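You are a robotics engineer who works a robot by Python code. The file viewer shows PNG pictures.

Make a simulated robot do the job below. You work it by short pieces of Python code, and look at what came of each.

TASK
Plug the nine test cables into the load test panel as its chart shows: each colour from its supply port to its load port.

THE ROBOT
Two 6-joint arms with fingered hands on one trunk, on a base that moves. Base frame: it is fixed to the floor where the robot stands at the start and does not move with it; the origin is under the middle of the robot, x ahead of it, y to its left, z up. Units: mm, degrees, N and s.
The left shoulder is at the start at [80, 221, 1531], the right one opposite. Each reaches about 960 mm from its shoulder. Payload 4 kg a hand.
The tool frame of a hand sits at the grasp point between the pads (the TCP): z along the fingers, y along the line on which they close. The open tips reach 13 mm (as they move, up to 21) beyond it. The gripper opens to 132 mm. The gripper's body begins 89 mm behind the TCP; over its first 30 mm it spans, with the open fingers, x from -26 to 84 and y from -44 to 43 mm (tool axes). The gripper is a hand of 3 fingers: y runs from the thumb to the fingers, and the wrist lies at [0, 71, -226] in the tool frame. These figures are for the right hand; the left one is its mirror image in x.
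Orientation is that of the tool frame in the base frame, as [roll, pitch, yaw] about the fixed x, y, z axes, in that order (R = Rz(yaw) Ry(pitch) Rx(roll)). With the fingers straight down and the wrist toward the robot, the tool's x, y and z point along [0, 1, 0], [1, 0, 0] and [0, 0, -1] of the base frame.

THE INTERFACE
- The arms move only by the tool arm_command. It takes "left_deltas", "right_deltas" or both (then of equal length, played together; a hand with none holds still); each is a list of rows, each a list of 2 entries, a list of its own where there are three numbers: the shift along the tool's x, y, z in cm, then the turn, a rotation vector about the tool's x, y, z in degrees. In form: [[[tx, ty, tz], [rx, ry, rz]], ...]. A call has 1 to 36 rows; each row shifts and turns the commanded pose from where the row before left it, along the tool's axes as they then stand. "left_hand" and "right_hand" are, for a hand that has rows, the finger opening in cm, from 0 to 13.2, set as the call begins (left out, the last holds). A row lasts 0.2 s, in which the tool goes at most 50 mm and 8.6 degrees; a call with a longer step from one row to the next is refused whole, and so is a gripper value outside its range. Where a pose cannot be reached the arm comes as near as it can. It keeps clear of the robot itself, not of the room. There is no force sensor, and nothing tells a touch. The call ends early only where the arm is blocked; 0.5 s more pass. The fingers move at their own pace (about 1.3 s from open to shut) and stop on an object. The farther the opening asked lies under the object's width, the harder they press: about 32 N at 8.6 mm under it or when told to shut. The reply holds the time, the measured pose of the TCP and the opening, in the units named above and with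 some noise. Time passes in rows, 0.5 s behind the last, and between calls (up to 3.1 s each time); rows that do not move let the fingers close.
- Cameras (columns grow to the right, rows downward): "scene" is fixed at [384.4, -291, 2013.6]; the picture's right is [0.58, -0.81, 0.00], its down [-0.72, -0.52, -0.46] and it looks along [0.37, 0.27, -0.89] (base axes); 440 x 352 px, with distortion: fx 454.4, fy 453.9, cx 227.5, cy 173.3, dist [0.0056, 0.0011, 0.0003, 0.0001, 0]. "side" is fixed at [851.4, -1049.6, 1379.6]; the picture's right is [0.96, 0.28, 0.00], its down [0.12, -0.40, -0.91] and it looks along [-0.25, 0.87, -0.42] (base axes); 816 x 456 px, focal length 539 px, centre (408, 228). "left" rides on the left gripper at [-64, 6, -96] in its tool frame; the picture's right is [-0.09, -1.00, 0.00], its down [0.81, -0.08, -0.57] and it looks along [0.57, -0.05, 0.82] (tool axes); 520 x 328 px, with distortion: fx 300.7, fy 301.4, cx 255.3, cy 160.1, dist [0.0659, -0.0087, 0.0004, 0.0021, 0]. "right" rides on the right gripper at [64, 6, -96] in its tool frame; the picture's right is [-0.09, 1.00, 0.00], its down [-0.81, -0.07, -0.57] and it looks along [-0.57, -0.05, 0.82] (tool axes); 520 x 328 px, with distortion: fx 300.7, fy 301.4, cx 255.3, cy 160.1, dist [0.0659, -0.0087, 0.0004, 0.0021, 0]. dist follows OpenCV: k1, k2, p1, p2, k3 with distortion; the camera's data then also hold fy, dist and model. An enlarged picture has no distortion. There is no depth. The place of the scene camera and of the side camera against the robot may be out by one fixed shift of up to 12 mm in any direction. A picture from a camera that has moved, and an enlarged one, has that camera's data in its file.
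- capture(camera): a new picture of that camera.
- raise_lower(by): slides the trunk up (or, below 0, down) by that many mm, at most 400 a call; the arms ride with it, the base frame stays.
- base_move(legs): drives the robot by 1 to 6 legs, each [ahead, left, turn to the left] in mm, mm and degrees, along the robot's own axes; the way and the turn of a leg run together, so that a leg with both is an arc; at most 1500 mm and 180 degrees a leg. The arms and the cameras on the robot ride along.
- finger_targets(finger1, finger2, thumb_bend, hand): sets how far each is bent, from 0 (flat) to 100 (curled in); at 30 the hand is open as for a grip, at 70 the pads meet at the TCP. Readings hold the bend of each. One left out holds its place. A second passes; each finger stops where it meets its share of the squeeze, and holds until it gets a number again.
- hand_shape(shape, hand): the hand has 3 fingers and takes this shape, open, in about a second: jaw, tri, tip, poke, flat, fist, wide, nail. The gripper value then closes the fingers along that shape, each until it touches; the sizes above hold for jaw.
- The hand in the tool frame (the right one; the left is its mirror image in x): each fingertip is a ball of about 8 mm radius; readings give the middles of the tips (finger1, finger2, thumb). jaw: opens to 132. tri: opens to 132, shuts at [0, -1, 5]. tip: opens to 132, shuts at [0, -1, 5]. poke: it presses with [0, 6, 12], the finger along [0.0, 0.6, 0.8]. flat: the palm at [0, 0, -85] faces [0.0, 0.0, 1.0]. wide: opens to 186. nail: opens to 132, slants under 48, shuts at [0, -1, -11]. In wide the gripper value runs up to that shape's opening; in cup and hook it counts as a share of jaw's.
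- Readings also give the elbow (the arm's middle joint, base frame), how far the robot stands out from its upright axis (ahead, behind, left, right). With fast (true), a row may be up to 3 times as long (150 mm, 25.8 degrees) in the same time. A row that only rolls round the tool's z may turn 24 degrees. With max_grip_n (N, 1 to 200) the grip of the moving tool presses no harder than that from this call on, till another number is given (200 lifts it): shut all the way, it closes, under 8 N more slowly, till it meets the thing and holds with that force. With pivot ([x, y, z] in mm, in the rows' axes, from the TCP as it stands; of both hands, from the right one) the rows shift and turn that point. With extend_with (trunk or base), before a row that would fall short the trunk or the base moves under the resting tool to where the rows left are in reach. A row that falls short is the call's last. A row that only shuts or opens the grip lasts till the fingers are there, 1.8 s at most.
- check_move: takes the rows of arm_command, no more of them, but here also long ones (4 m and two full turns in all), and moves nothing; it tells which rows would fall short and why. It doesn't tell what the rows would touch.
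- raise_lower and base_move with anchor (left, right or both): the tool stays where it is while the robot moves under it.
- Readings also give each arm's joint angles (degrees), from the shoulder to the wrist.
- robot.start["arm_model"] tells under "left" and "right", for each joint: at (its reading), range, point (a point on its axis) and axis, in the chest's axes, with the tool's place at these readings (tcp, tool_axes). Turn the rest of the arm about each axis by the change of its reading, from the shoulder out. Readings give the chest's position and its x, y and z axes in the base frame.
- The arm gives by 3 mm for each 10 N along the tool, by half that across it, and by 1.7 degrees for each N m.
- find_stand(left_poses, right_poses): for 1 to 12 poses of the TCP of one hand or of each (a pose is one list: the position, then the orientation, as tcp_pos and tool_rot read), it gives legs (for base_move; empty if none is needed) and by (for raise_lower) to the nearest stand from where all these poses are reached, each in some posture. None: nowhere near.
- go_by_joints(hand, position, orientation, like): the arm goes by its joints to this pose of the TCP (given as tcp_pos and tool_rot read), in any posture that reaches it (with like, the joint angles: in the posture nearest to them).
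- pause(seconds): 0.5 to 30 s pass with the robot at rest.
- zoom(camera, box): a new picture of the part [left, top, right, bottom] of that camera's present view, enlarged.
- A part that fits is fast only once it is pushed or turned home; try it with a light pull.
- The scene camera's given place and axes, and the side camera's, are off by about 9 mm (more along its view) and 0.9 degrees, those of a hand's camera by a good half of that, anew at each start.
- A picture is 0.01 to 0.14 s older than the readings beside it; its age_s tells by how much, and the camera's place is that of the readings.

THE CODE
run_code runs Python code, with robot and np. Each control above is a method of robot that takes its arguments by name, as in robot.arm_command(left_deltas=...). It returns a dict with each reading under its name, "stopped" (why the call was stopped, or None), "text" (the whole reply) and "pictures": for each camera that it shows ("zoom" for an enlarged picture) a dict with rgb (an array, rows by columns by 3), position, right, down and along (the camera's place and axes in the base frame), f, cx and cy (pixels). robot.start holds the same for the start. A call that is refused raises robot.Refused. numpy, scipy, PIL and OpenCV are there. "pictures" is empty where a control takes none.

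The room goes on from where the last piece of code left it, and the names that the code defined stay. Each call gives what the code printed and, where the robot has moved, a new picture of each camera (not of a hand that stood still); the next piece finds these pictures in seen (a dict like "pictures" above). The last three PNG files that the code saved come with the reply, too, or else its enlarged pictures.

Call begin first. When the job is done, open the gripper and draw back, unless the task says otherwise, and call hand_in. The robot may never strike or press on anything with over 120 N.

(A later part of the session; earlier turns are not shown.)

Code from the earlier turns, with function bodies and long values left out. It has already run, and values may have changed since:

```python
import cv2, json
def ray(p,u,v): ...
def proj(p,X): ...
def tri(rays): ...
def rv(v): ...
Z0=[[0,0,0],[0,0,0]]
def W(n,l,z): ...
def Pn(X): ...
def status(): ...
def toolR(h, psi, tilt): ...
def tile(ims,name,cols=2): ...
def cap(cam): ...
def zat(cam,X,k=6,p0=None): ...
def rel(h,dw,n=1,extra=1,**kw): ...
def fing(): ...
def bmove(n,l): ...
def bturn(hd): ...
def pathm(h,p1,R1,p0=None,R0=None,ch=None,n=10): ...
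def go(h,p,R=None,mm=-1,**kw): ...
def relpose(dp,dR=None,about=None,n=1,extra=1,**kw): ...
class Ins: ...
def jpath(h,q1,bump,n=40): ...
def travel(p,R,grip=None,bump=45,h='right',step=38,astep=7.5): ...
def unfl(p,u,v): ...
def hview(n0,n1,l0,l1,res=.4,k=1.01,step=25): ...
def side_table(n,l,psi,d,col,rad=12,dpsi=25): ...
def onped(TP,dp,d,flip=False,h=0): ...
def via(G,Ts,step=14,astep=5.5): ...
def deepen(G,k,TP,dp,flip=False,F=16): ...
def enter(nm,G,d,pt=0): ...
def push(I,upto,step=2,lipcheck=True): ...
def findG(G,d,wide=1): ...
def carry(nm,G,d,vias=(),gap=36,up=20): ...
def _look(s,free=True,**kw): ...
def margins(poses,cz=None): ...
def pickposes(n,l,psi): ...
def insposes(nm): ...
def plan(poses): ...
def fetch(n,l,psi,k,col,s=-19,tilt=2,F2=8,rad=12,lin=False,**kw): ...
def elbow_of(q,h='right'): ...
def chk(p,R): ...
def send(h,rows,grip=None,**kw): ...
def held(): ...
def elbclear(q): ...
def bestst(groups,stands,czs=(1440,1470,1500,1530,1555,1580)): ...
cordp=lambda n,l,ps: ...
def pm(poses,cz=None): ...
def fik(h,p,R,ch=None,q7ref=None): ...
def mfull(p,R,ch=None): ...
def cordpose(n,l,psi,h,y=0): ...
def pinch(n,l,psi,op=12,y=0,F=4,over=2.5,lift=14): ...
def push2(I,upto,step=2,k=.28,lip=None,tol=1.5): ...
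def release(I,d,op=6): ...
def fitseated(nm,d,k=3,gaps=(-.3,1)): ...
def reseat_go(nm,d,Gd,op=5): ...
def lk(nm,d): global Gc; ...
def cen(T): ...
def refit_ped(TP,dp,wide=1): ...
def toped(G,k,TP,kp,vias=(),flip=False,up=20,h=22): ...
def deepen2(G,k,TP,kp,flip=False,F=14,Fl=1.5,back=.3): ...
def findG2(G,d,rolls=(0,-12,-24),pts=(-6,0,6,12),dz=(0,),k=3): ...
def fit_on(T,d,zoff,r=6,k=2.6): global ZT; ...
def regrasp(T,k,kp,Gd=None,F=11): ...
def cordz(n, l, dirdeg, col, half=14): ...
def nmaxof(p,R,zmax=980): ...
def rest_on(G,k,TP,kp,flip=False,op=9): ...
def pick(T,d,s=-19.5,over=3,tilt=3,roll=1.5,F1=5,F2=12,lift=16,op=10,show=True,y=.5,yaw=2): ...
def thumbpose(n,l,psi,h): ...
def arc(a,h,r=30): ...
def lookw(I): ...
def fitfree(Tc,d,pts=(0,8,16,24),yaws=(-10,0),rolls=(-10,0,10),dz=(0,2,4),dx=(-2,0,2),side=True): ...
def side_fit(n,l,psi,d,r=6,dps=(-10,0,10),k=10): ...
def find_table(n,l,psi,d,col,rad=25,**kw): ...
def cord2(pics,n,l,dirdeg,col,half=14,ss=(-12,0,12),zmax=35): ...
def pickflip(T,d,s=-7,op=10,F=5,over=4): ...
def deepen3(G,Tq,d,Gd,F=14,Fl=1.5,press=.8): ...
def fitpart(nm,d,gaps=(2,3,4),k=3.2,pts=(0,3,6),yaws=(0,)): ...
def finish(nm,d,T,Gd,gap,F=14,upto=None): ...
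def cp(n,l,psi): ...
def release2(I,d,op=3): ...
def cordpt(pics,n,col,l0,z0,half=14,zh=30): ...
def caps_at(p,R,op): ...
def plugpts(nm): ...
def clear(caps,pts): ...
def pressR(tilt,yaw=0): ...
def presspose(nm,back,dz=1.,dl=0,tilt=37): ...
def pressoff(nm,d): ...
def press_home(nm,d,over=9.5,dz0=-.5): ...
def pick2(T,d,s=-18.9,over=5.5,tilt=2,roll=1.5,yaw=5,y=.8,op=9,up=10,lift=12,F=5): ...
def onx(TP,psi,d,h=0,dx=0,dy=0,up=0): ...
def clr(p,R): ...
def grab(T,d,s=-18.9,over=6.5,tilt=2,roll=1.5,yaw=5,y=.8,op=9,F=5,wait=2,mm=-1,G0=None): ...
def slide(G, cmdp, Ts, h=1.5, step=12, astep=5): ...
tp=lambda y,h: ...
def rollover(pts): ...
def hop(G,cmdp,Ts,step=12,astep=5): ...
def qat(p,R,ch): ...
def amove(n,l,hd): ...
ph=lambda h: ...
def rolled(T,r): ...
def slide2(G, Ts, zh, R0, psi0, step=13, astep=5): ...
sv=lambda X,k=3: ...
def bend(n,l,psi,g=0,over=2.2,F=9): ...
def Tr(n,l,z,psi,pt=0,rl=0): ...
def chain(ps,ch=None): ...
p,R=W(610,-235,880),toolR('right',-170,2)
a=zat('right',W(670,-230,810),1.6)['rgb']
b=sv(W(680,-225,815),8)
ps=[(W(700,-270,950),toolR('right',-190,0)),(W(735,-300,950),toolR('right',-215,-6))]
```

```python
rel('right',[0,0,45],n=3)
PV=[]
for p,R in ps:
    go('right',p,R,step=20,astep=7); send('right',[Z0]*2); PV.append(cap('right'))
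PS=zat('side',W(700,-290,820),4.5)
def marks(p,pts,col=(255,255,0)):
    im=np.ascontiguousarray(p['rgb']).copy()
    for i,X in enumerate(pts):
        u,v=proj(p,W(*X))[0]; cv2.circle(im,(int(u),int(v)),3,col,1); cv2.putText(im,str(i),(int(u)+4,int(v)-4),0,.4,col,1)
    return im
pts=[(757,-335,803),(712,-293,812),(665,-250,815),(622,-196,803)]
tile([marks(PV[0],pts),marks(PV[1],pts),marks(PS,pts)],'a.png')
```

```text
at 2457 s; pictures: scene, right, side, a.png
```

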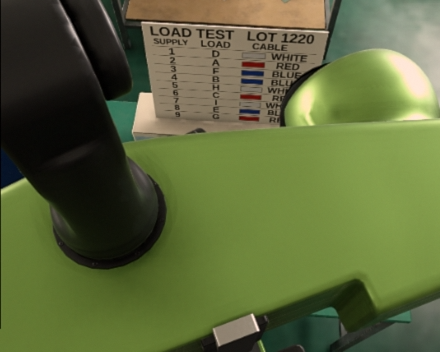

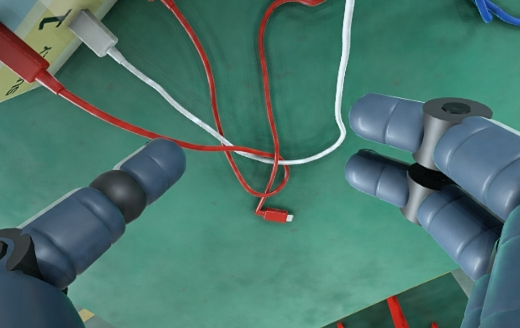

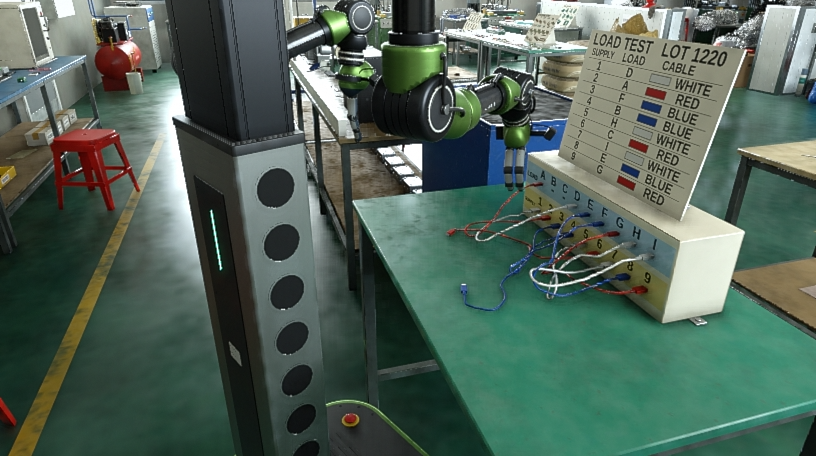

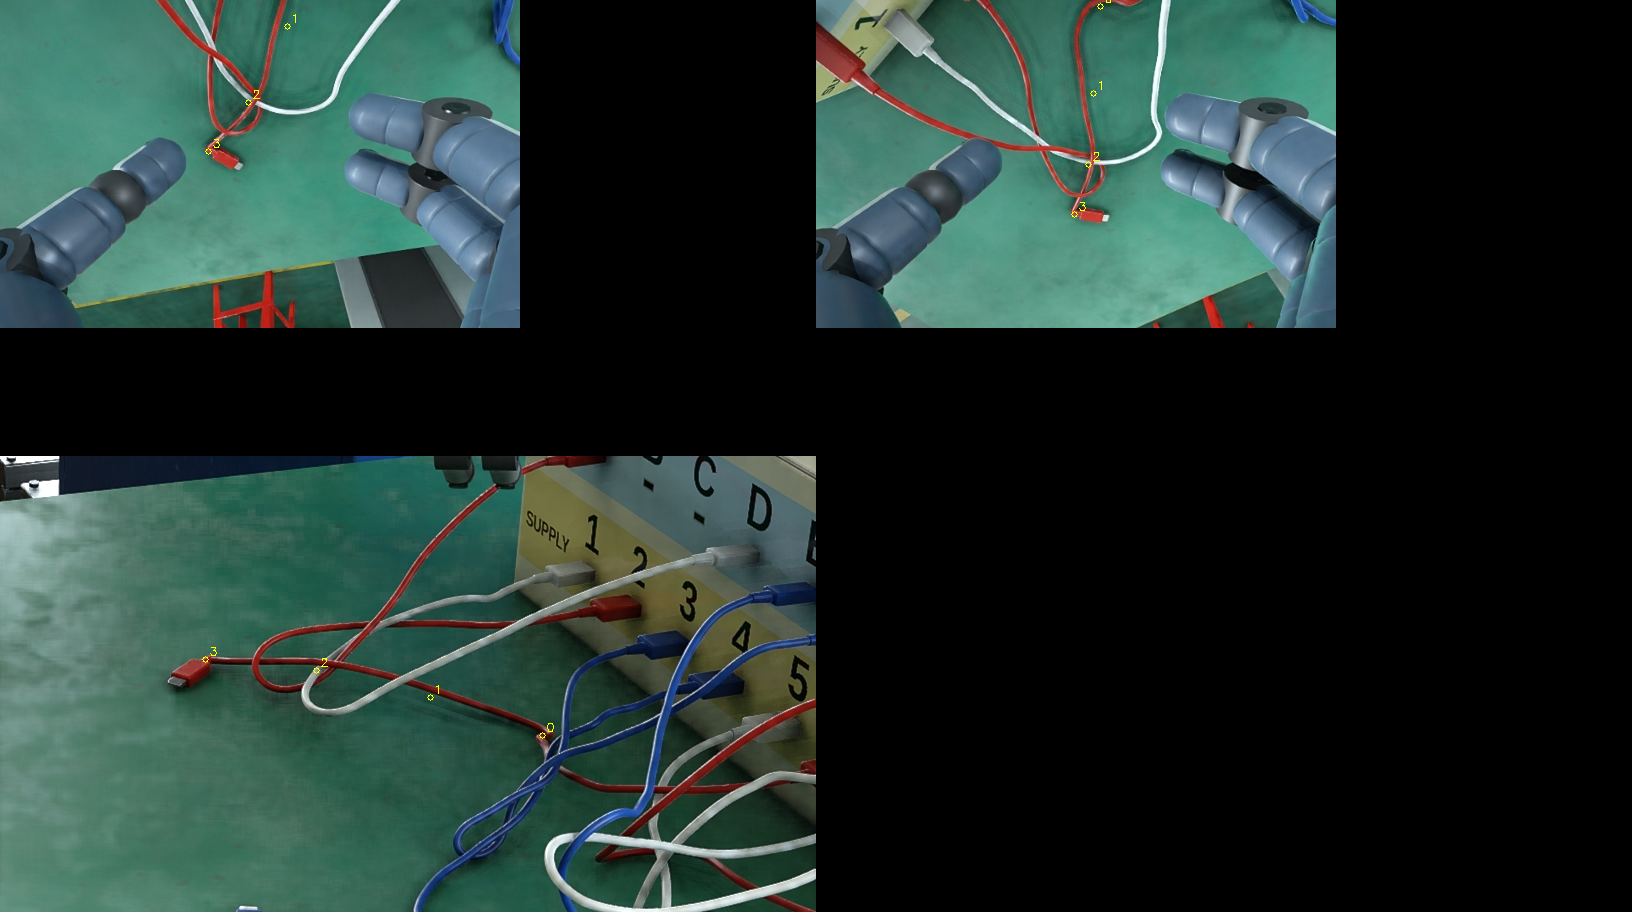

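```python
def cord3(pa,A,pb,B):
    B=np.array(B,float); Bd=np.concatenate([np.linspace(B[i],B[i+1],60) for i in range(len(B)-1)]); rb=[ray(pb,*b) for b in Bd]; out=[]
    for a in A:
        ra=ray(pa,*a); best=min((tri([ra,r]) for r in rb),key=lambda t:t[1][0]); out.append(Pn(best[0])); print(a,Pn(best[0]).round(1),round(best[1][0],1))
    return out
print('R2'); c1=cord3(PV[1],[(264,25),(263,40),(264,70),(268,100),(273,130),(275,155)],PS,[(290,205),(330,207),(370,216),(430,234),(480,252),(540,273)])
print('D'); c2=cord3(PV[1],[(350,0),(346,50),(341,90),(342,135)],PS,[(335,256),(350,250),(400,222),(450,198),(530,160),(600,125),(690,102)])
print('S2'); c3=cord3(PV[1],[(170,0),(200,45),(213,90),(221,140),(235,180)],PS,[(260,190),(300,172),(400,168),(500,169),(560,161)])
print('S1'); c4=cord3(PV[1],[(130,66),(170,100),(200,122),(240,150)],PS,[(320,210),(370,168),(420,148),(490,141),(545,120)])
print('A'); c5=cord3(PV[1],[(100,113),(160,138),(220,148),(260,152)],PS,[(330,215),(380,160),(420,105),(470,52),(520,18)])
```

```text
R2
(264, 25) [ 757.  -316.   800.6] 0.1
(263, 40) [ 749.6 -308.9  802.2] 0.0
(264, 70) [ 732.7 -295.9  806.7] 0.1
(268, 100) [ 713.2 -284.1  812.9] 0.0
(273, 130) [ 691.9 -272.   818.4] 0.1
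(275, 155) [ 673.6 -259.4  821.2] 0.1
D
(350, 0) [ 745.1 -358.   890.5] 0.1
(346, 50) [ 722.8 -346.6  874.1] 0.0
(341, 90) [ 698.6 -332.8  855.7] 0.0
(342, 135) [ 654.4 -313.7  824.1] 0.0
S2
(170, 0) [ 801.5 -279.3  840.7] 7.2
(200, 45) [ 778.  -278.9  842.2] 0.1
(213, 90) [ 750.5 -262.5  836.1] 0.2
(221, 140) [ 716.4 -236.9  830. ] 0.1
(235, 180) [ 678.1 -216.8  824.5] 0.0
S1
(130, 66) [ 799.  -233.1  843.4] 0.0
(170, 100) [ 765.8 -233.5  837.7] 0.0
(200, 122) [ 740.2 -239.7  841.3] 0.0
(240, 150) [ 702.2 -245.7  837.7] 0.1
A
(100, 113) [ 786.4 -233.4  908.6] 0.0
(160, 138) [ 756.6 -237.6  894.4] 0.0
(220, 148) [ 724.7 -252.1  876.8] 0.0
(260, 152) [ 692.3 -258.5  842.2] 0.0
at 2457 s; pictures: none, as the robot has not moved
```

```python
print([qat(*cordpose(722,-290,165,h,1.5),None) for h in (100,40,0)], qat(W(745,-312,895),toolR('right',160,15),None),qat(W(640,-300,880),toolR('right',190,0),None))
go('right',*cordpose(722,-290,165,120,1.5),step=15,grip=16,max_grip_n=200); send('right',[Z0]*2)
go('right',*cordpose(722,-290,165,50,1.5),step=10); send('right',[Z0])
tile([cap('right')['rgb'],sv(W(715,-290,840),4.5)],'a.png')
```

```text
[(array([ -9.,  -3.,   0.,  86.,  32., -56., 126.]), 22), (array([ -9.,   1.,   0.,  71.,  37., -47., 118.]), 22), (array([ -9.,   4.,   0.,  60.,  43., -41., 111.]), 17)] (array([  1.,   5.,   0.,  75.,  42., -66., 125.]), 25) (array([-13.,  -9.,   0.,  89.,  39., -65., 105.]), 27)
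at 2462 s; pictures: scene, right, side, a.png
```

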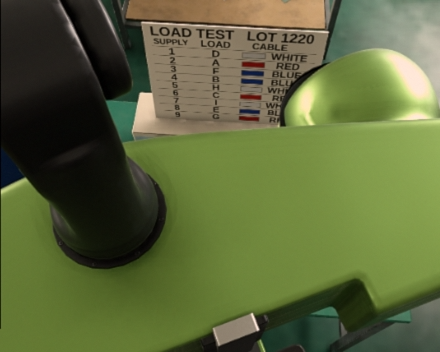

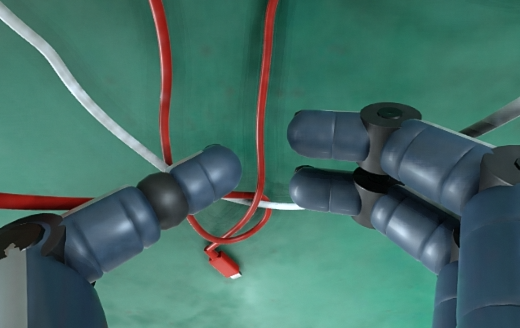

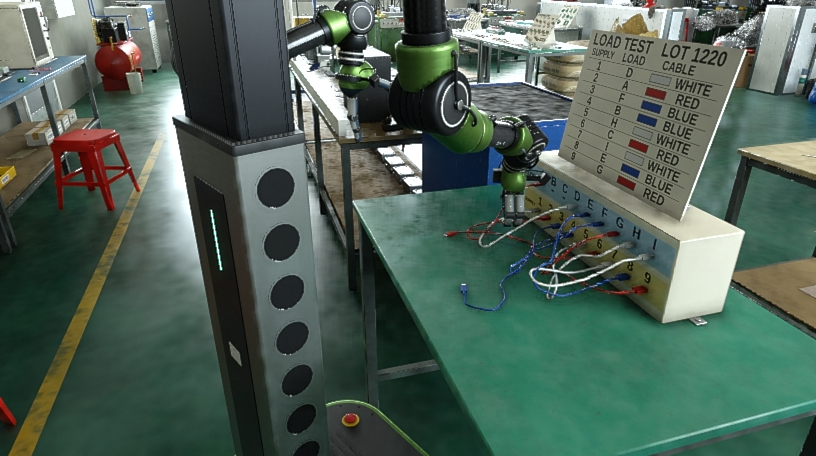

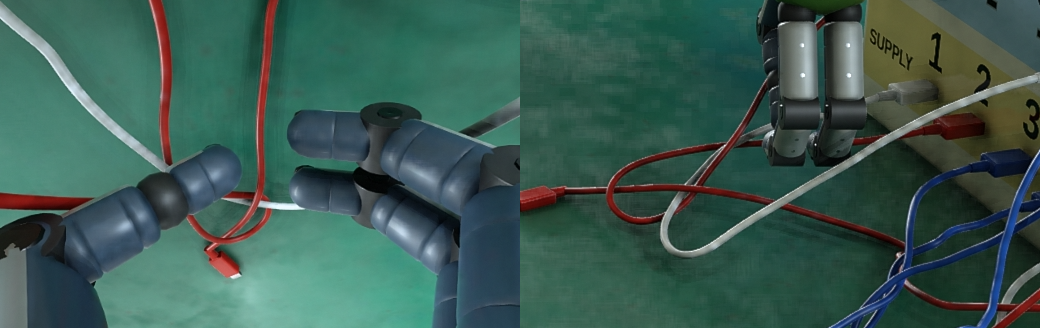

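```python
go('right',*cordpose(722,-290,165,18,1.5),step=8); send('right',[Z0])
tile([cap('right')['rgb'],sv(W(715,-290,840),4.5)],'a.png')
```

```text
at 2464 s; pictures: scene, right, side, a.png
```

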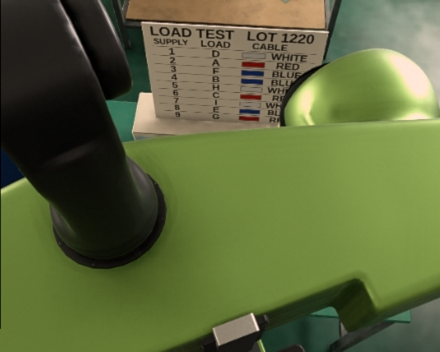

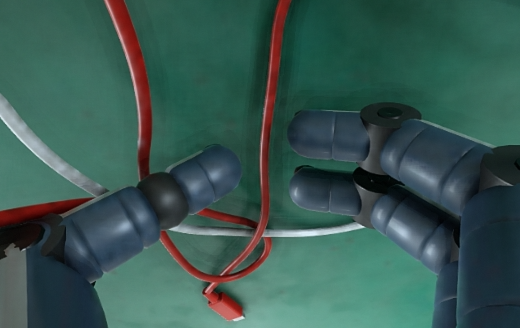

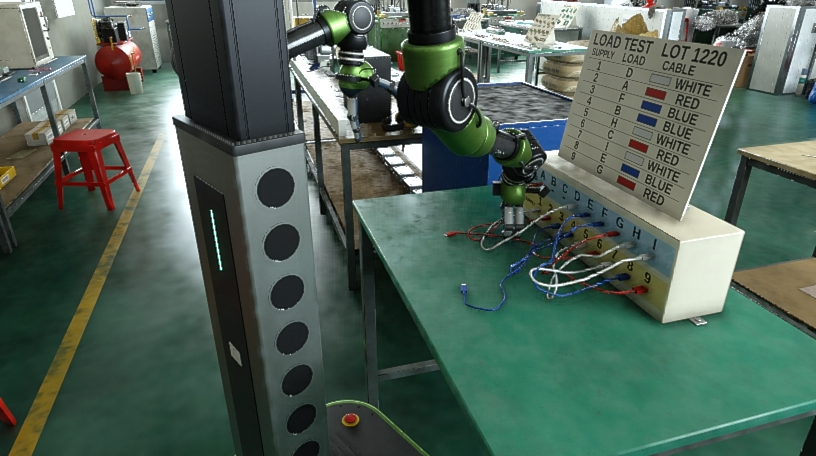

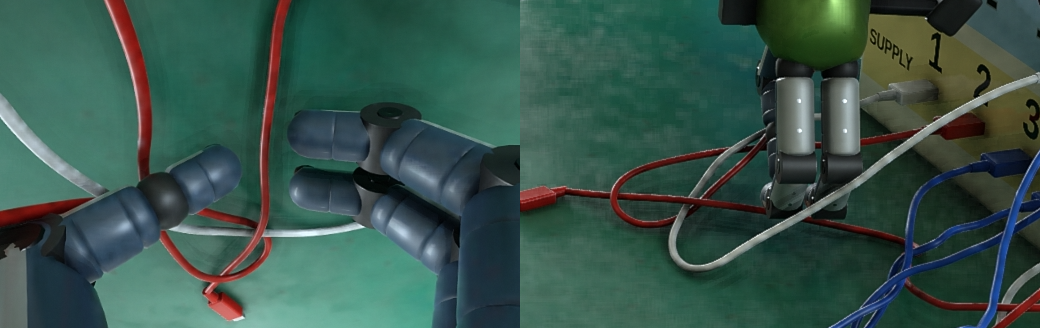

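```python
go('right',*cordpose(722,-290,165,0,1.5),step=6); send('right',[Z0])
send('right',[Z0]*4,grip=0,max_grip_n=3); print(fing()); i0=cap('right')['rgb']
relpose(W(3,-3,30),n=4); print(fing())
tile([i0,cap('right')['rgb'],sv(W(700,-280,840),4.0)],'a.png')
```

```text
w 0.0 tips [[11.9, 4.6, -10.3], [-12.0, 5.1, -10.6], [-0.6, -10.1, -10.7]]
w 0.0 tips [[11.9, 4.6, -10.3], [-12.0, 5.1, -10.6], [0.3, -8.2, -10.7]]
at 2468 s; pictures: scene, right, side, a.png
```

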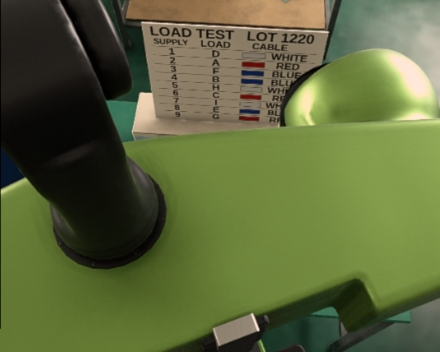

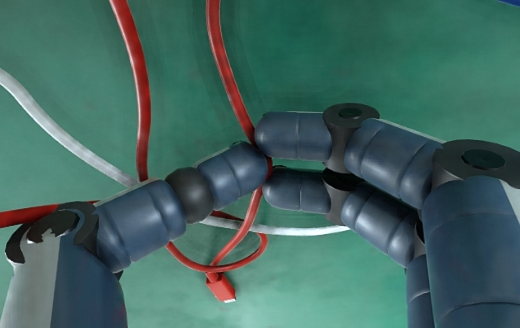

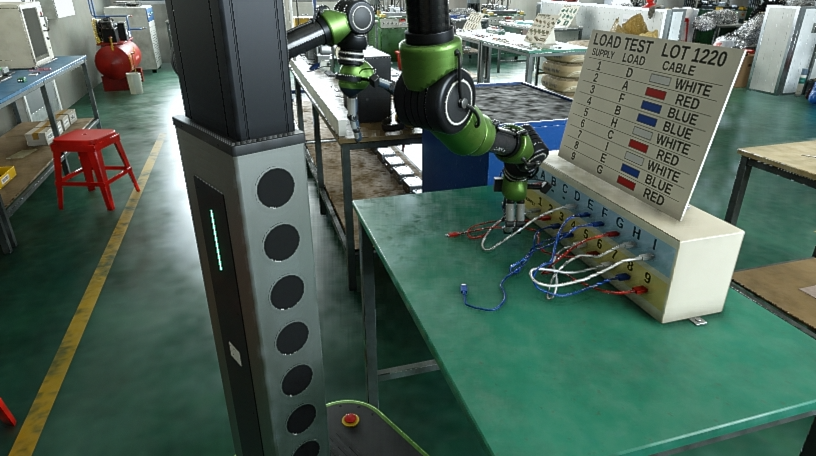

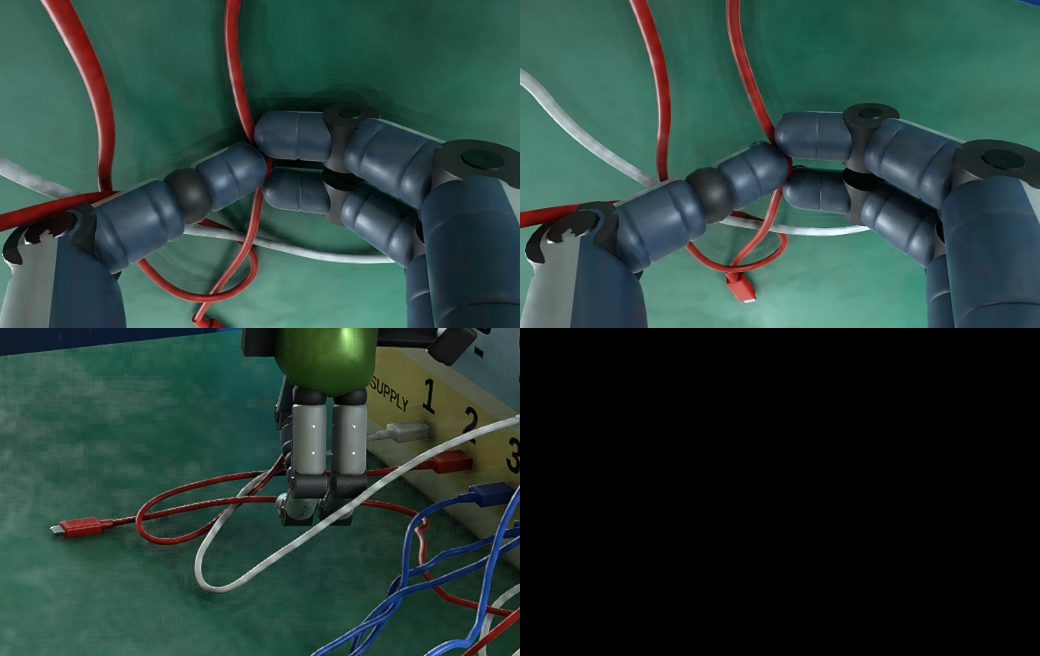

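```python
ps=[(W(733,-305,860),toolR('right',168,-8)),(W(742,-318,885),toolR('right',168,-14))]
print(chain(ps)); ims=[]
for p,R in ps:
    go('right',p,R,step=8,astep=4); send('right',[Z0]); ims+=[cap('right')['rgb'],sv(W(700,-290,850),3.6)]
tile(ims,'a.png')
```

```text
[21, 22]
at 2473 s; pictures: scene, right, side, a.png
```

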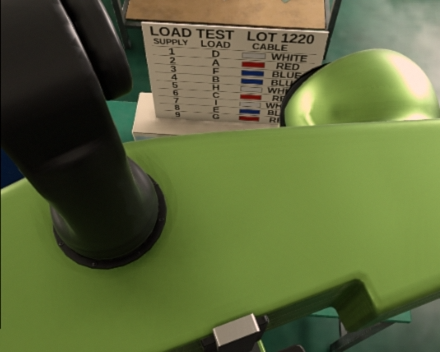

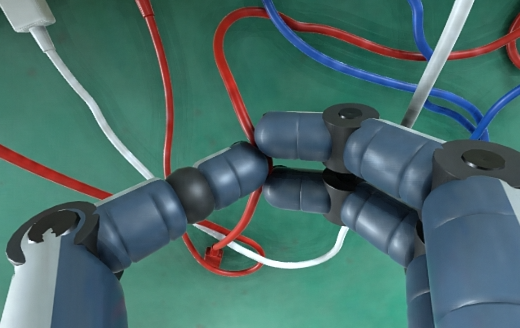

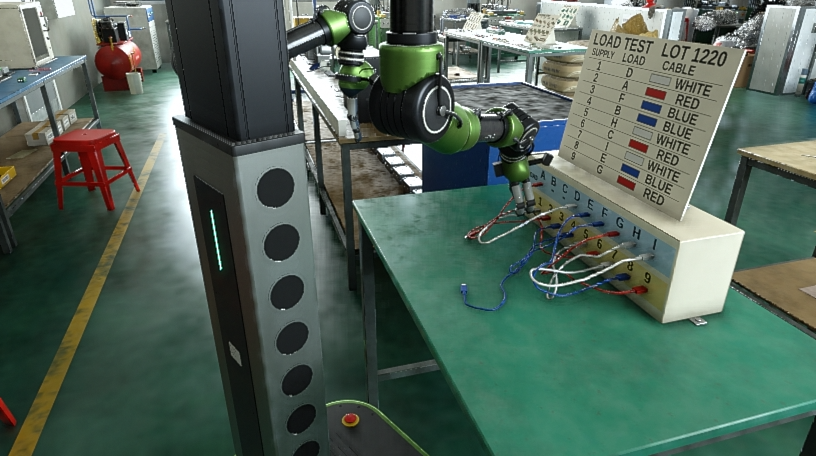

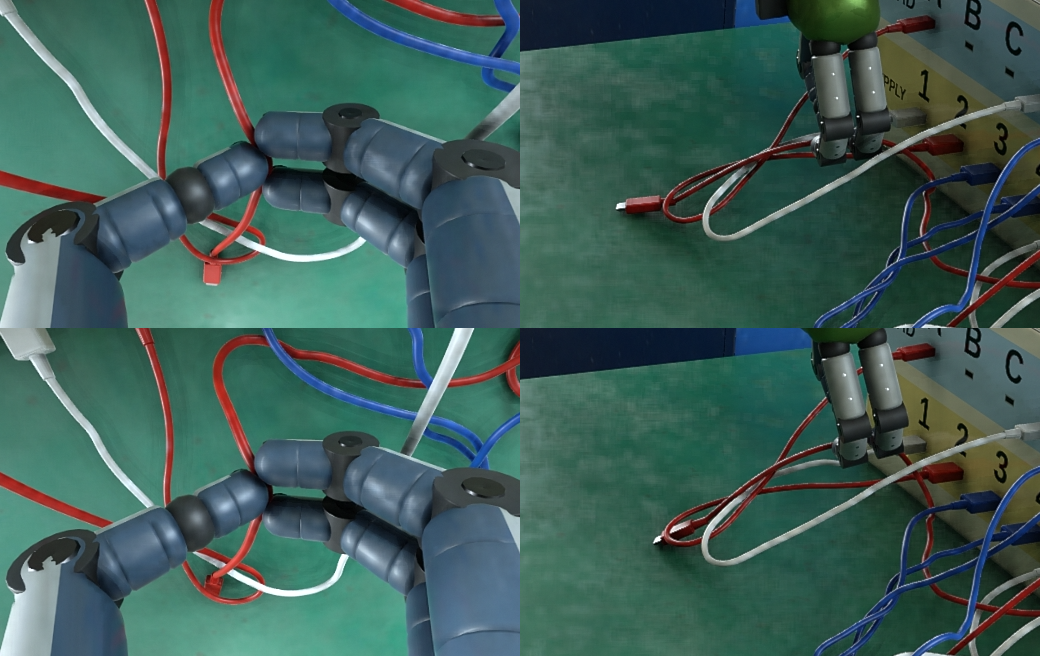

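```python
p,R=W(752,-334,900),toolR('right',168,-14)
go('right',p,R,step=6,astep=4); send('right',[Z0]*2)
tile([cap('right')['rgb'],sv(W(700,-290,850),3.6),zat('right',W(665,-255,820),3)['rgb'],sv(W(665,-255,825),9)],'a.png')
```

```text
at 2478 s; pictures: scene, right, side, a.png
```

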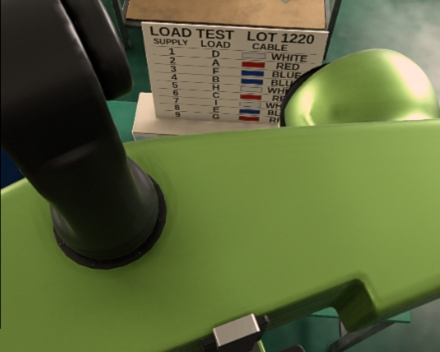

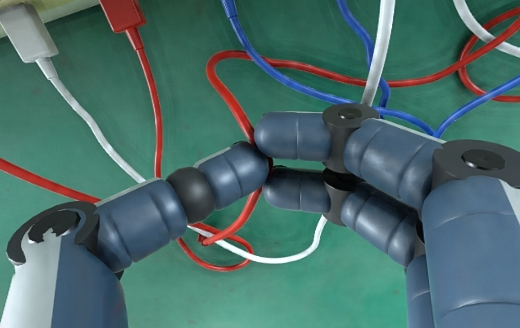

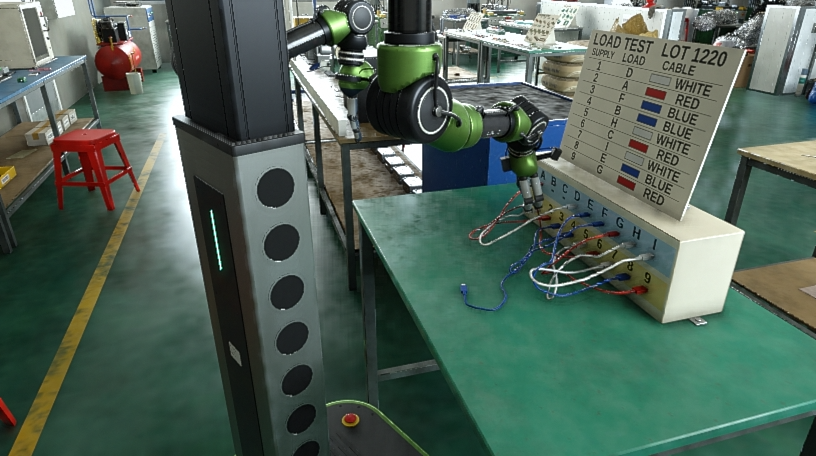

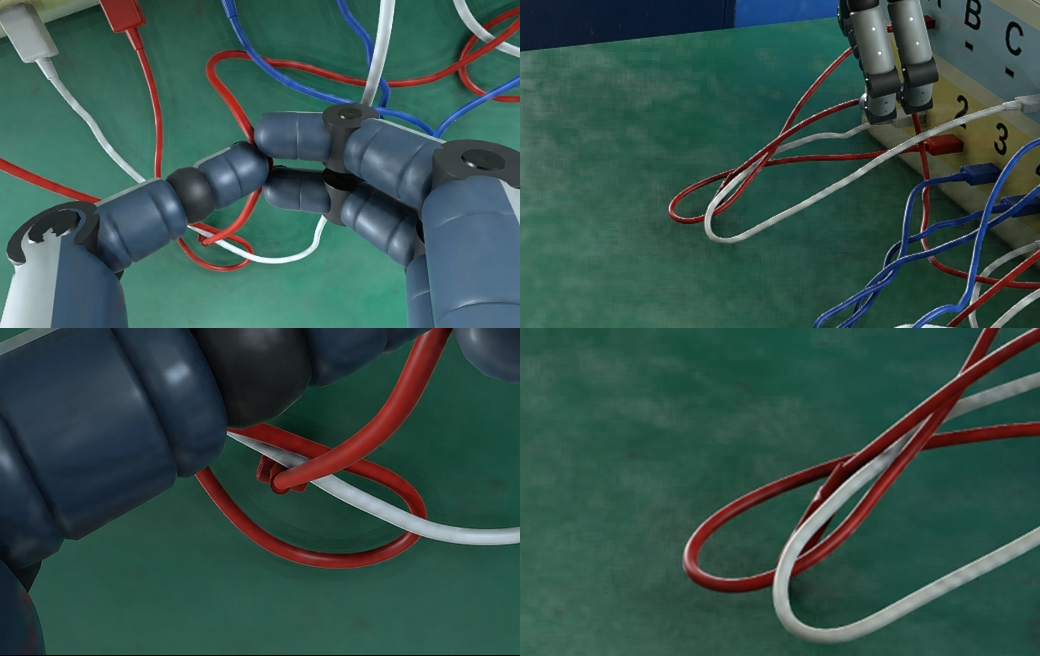

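```python
ps=[(W(742,-336,912),toolR('right',168,0)),(W(722,-338,915),toolR('right',172,12))]
print(chain(ps)); ims=[]
for p,R in ps:
    go('right',p,R,step=6,astep=3); send('right',[Z0]); ims+=[cap('right')['rgb'],sv(W(690,-300,860),3.4)]
tile(ims,'a.png')
```

```text
[23, 24]
at 2482 s; pictures: scene, right, side, a.png
```

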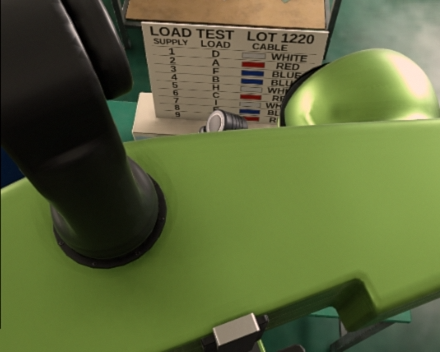

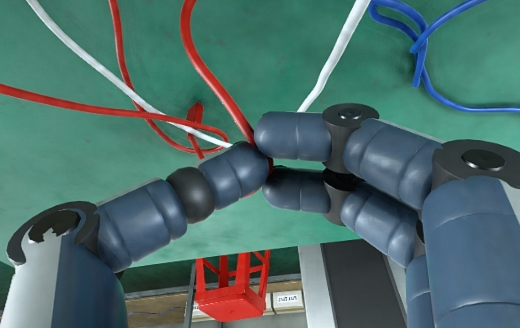

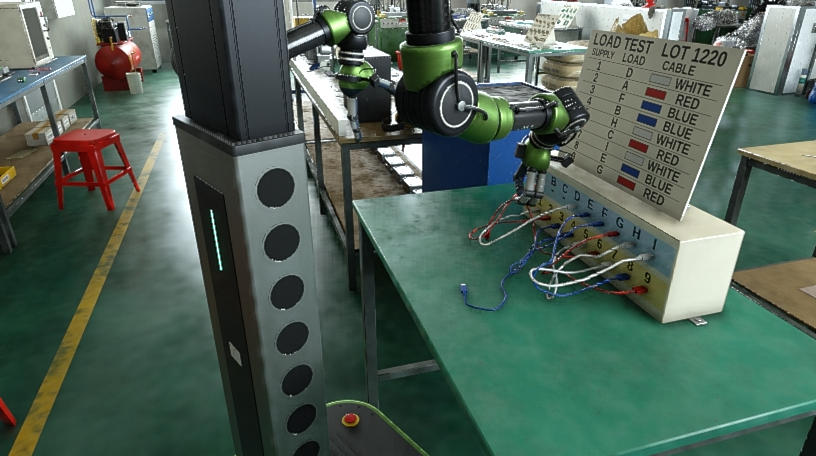

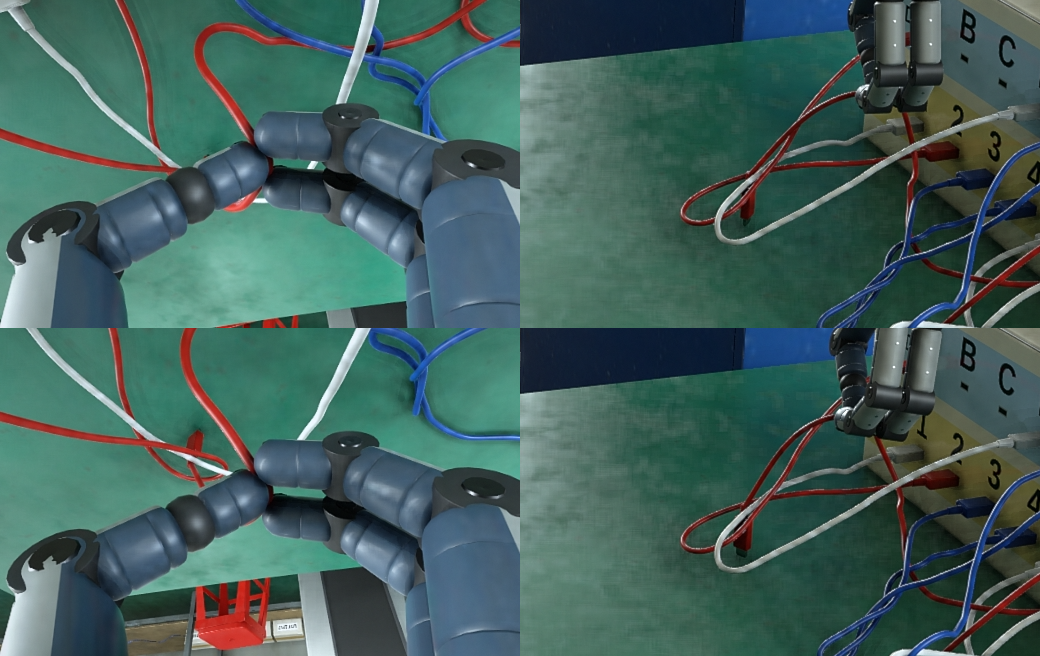

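```python
ps=[(W(722,-345,935),toolR('right',175,16)),(W(718,-350,950),toolR('right',180,20))]
print(chain(ps)); ims=[]
for p,R in ps:
    go('right',p,R,step=6,astep=3); send('right',[Z0]); ims+=[cap('right')['rgb'],sv(W(715,-320,870),3.4)]
tile(ims,'a.png')
```

```text
[28, 24]
at 2485 s; pictures: scene, right, side, a.png
```

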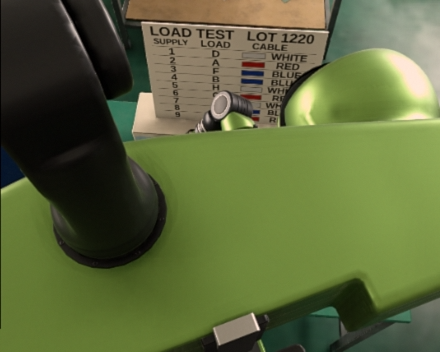

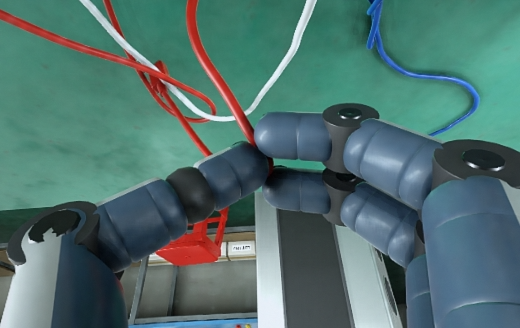

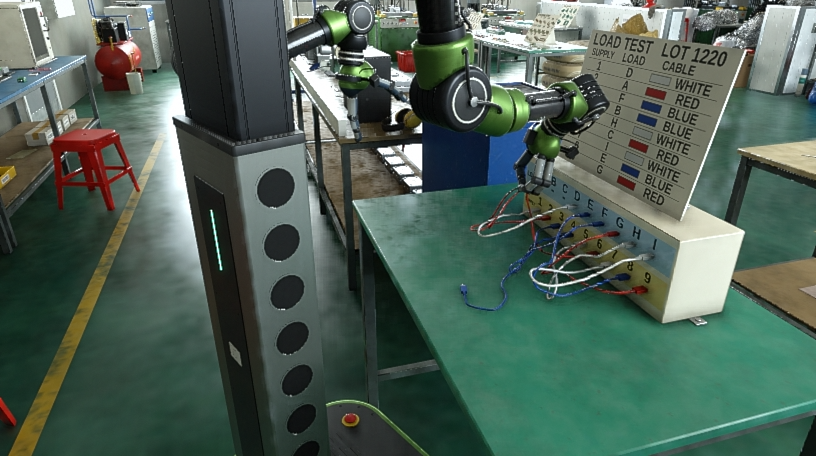

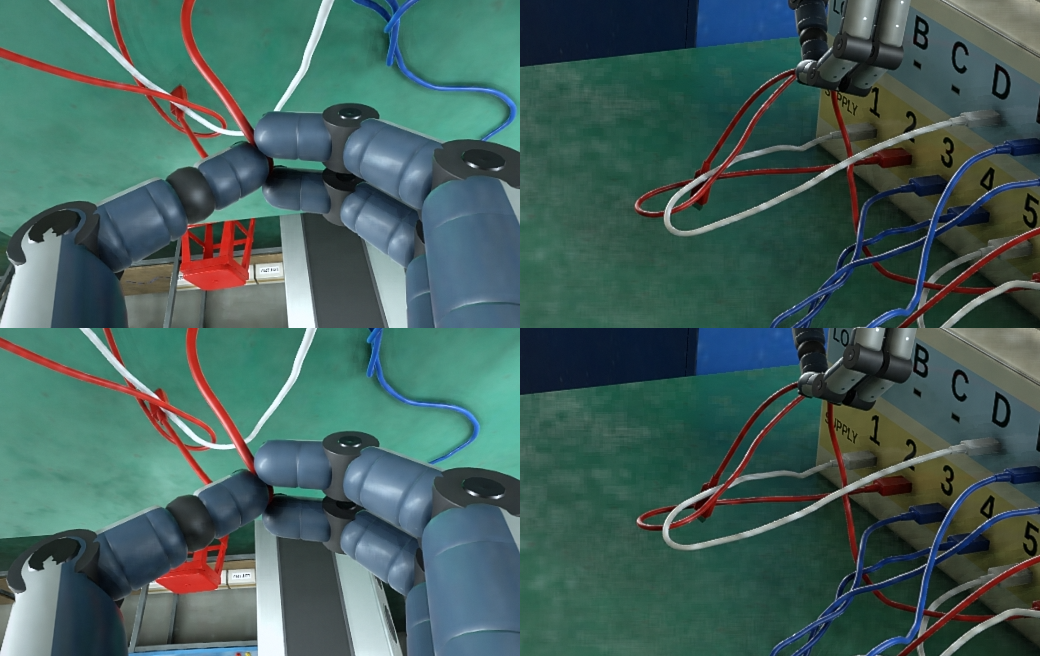

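```python
ps=[(W(698,-345,948),toolR('right',185,20)),(W(680,-345,945),toolR('right',192,22))]
print(chain(ps)); ims=[]
for p,R in ps:
    go('right',p,R,step=6,astep=3); send('right',[Z0]); ims+=[cap('right')['rgb'],sv(W(690,-320,870),3.4)]
tile(ims,'a.png')
```

```text
[22, 18]
at 2489 s; pictures: scene, right, side, a.png
```

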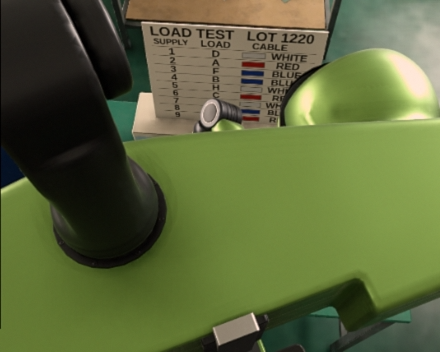

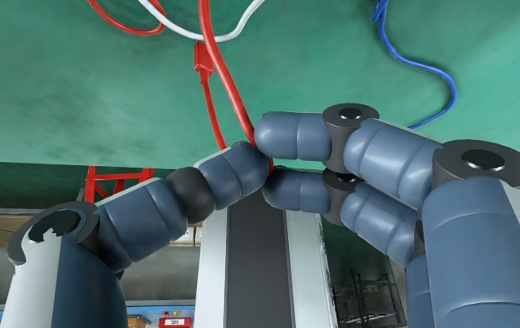

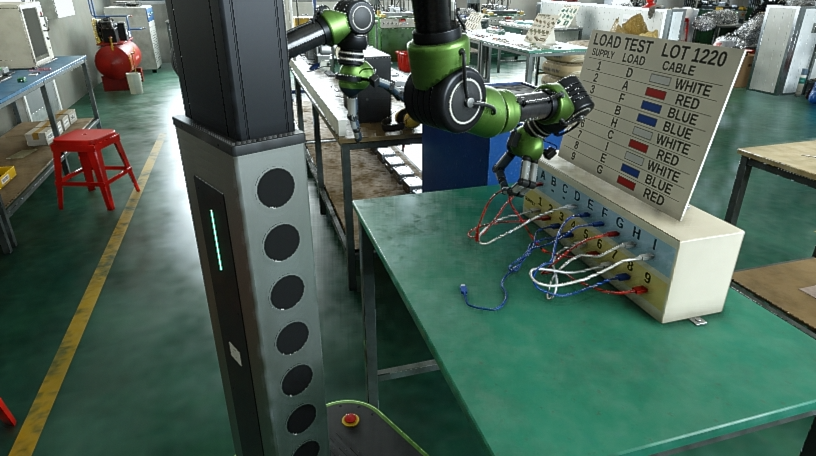

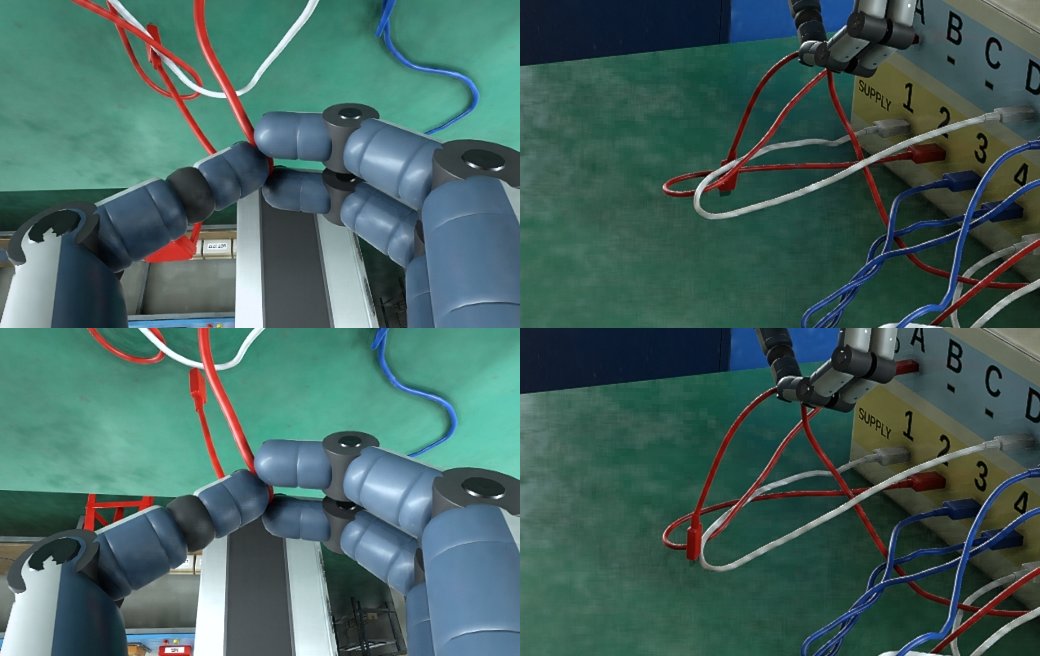

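```python
ps=[(W(660,-355,938),toolR('right',215,22)),(W(642,-362,928),toolR('right',238,20)@rv([-5,0,0]))]
print(chain(ps)); ims=[]
for p,R in ps:
    go('right',p,R,step=6,astep=4); send('right',[Z0]); ims+=[cap('right')['rgb'],sv(W(660,-360,860),3.0)]
tile(ims,'a.png')
```

```text
[6, 0]
at 2496 s; pictures: scene, right, side, a.png
```

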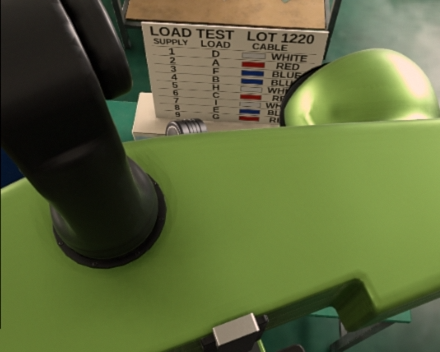

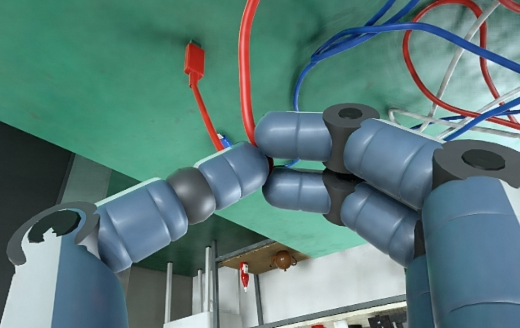

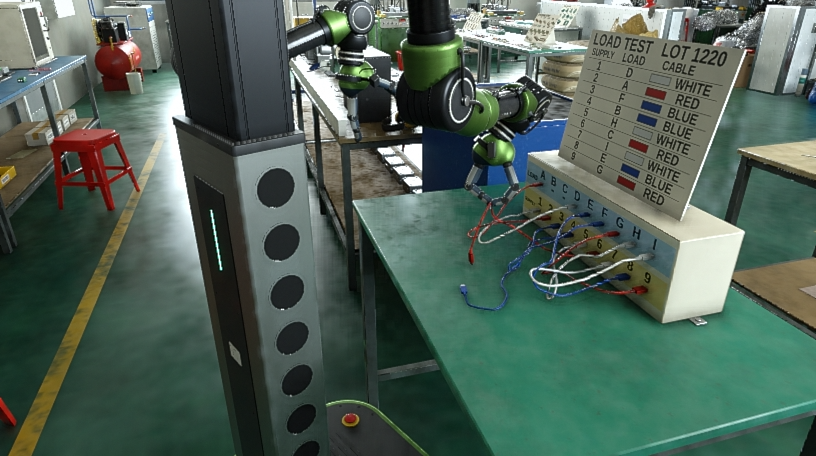

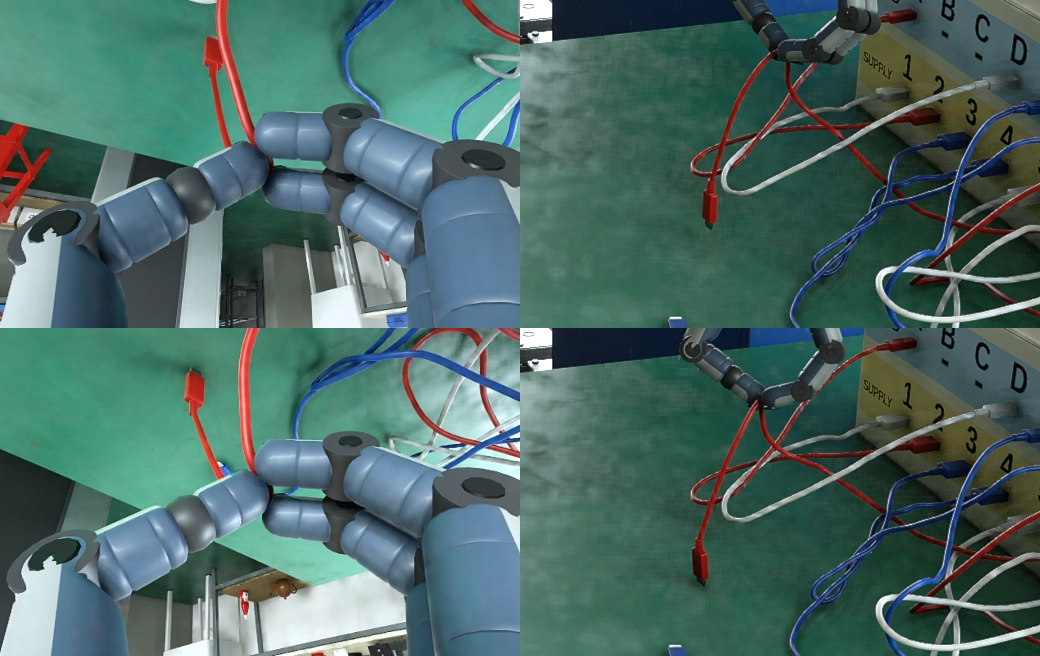

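```python
ps=[(W(642,-362,916),toolR('right',238,20)@rv([-5,0,0])),(W(655,-350,895),toolR('right',238,16)@rv([-5,0,0])),(W(658,-345,870),toolR('right',238,10)@rv([-3,0,0]))]
print(chain(ps)); ims=[]
for p,R in ps:
    go('right',p,R,step=5,astep=4,mm=-3); send('right',[Z0]); ims+=[cap('right')['rgb'],sv(W(630,-370,840),3.4)]
tile(ims,'a.png')
```

```text
[0, 2, 8]
at 2503 s; pictures: scene, right, side, a.png
```

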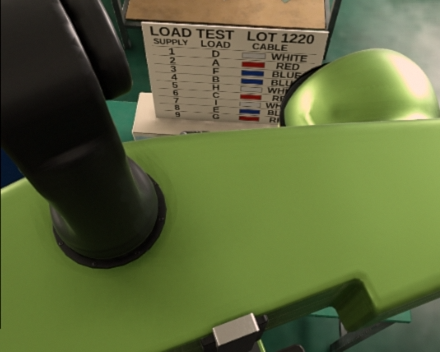

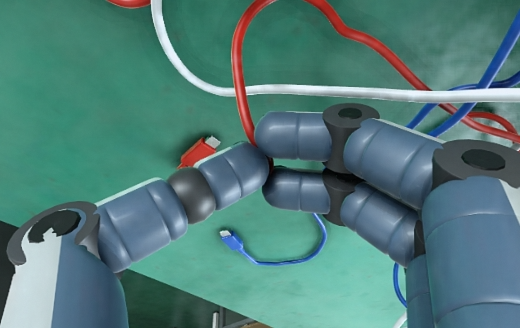

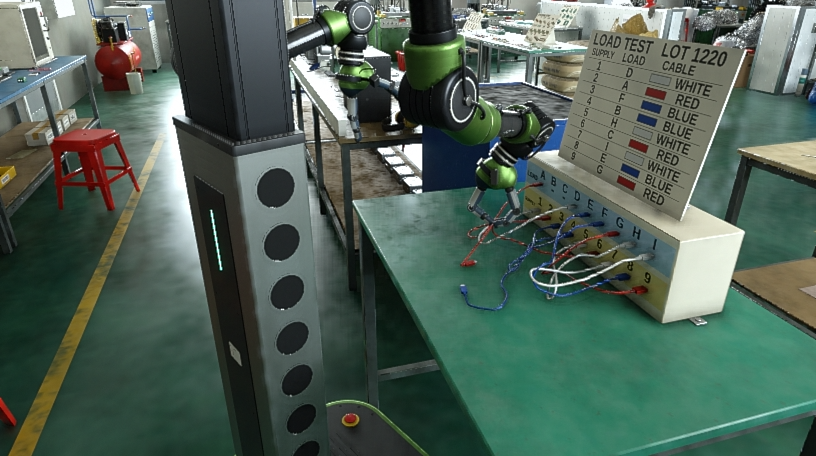

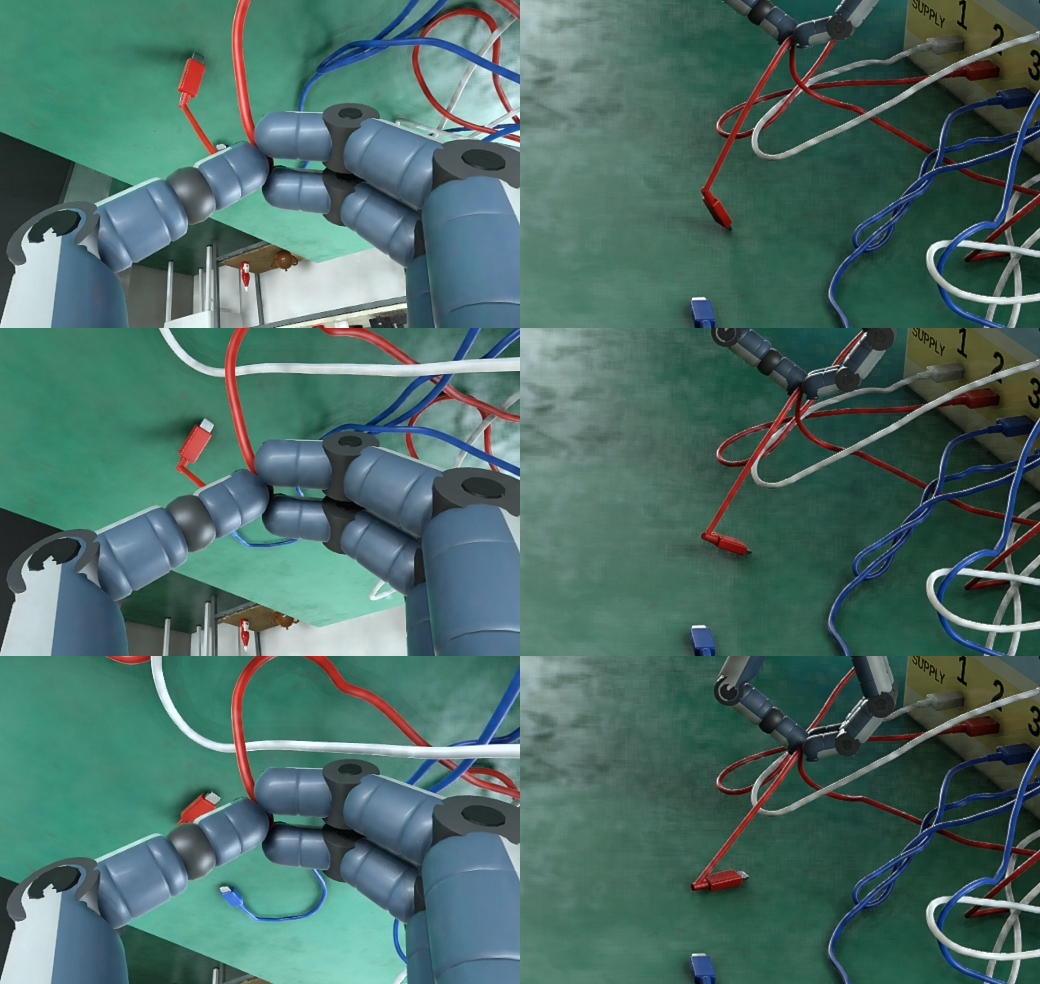

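```python
ps=[(W(650,-352,900),toolR('right',238,10)@rv([-5,0,0])),(W(636,-370,932),toolR('right',236,8)@rv([-7,0,0]))]
print(chain(ps)); ims=[]
for p,R in ps:
    go('right',p,R,step=7,astep=4,mm=-1); send('right',[Z0]*2); ims+=[cap('right')['rgb'],sv(W(630,-370,860),3.4)]
tile(ims,'a.png')
```

```text
[9, 7]
at 2507 s; pictures: scene, right, side, a.png
```

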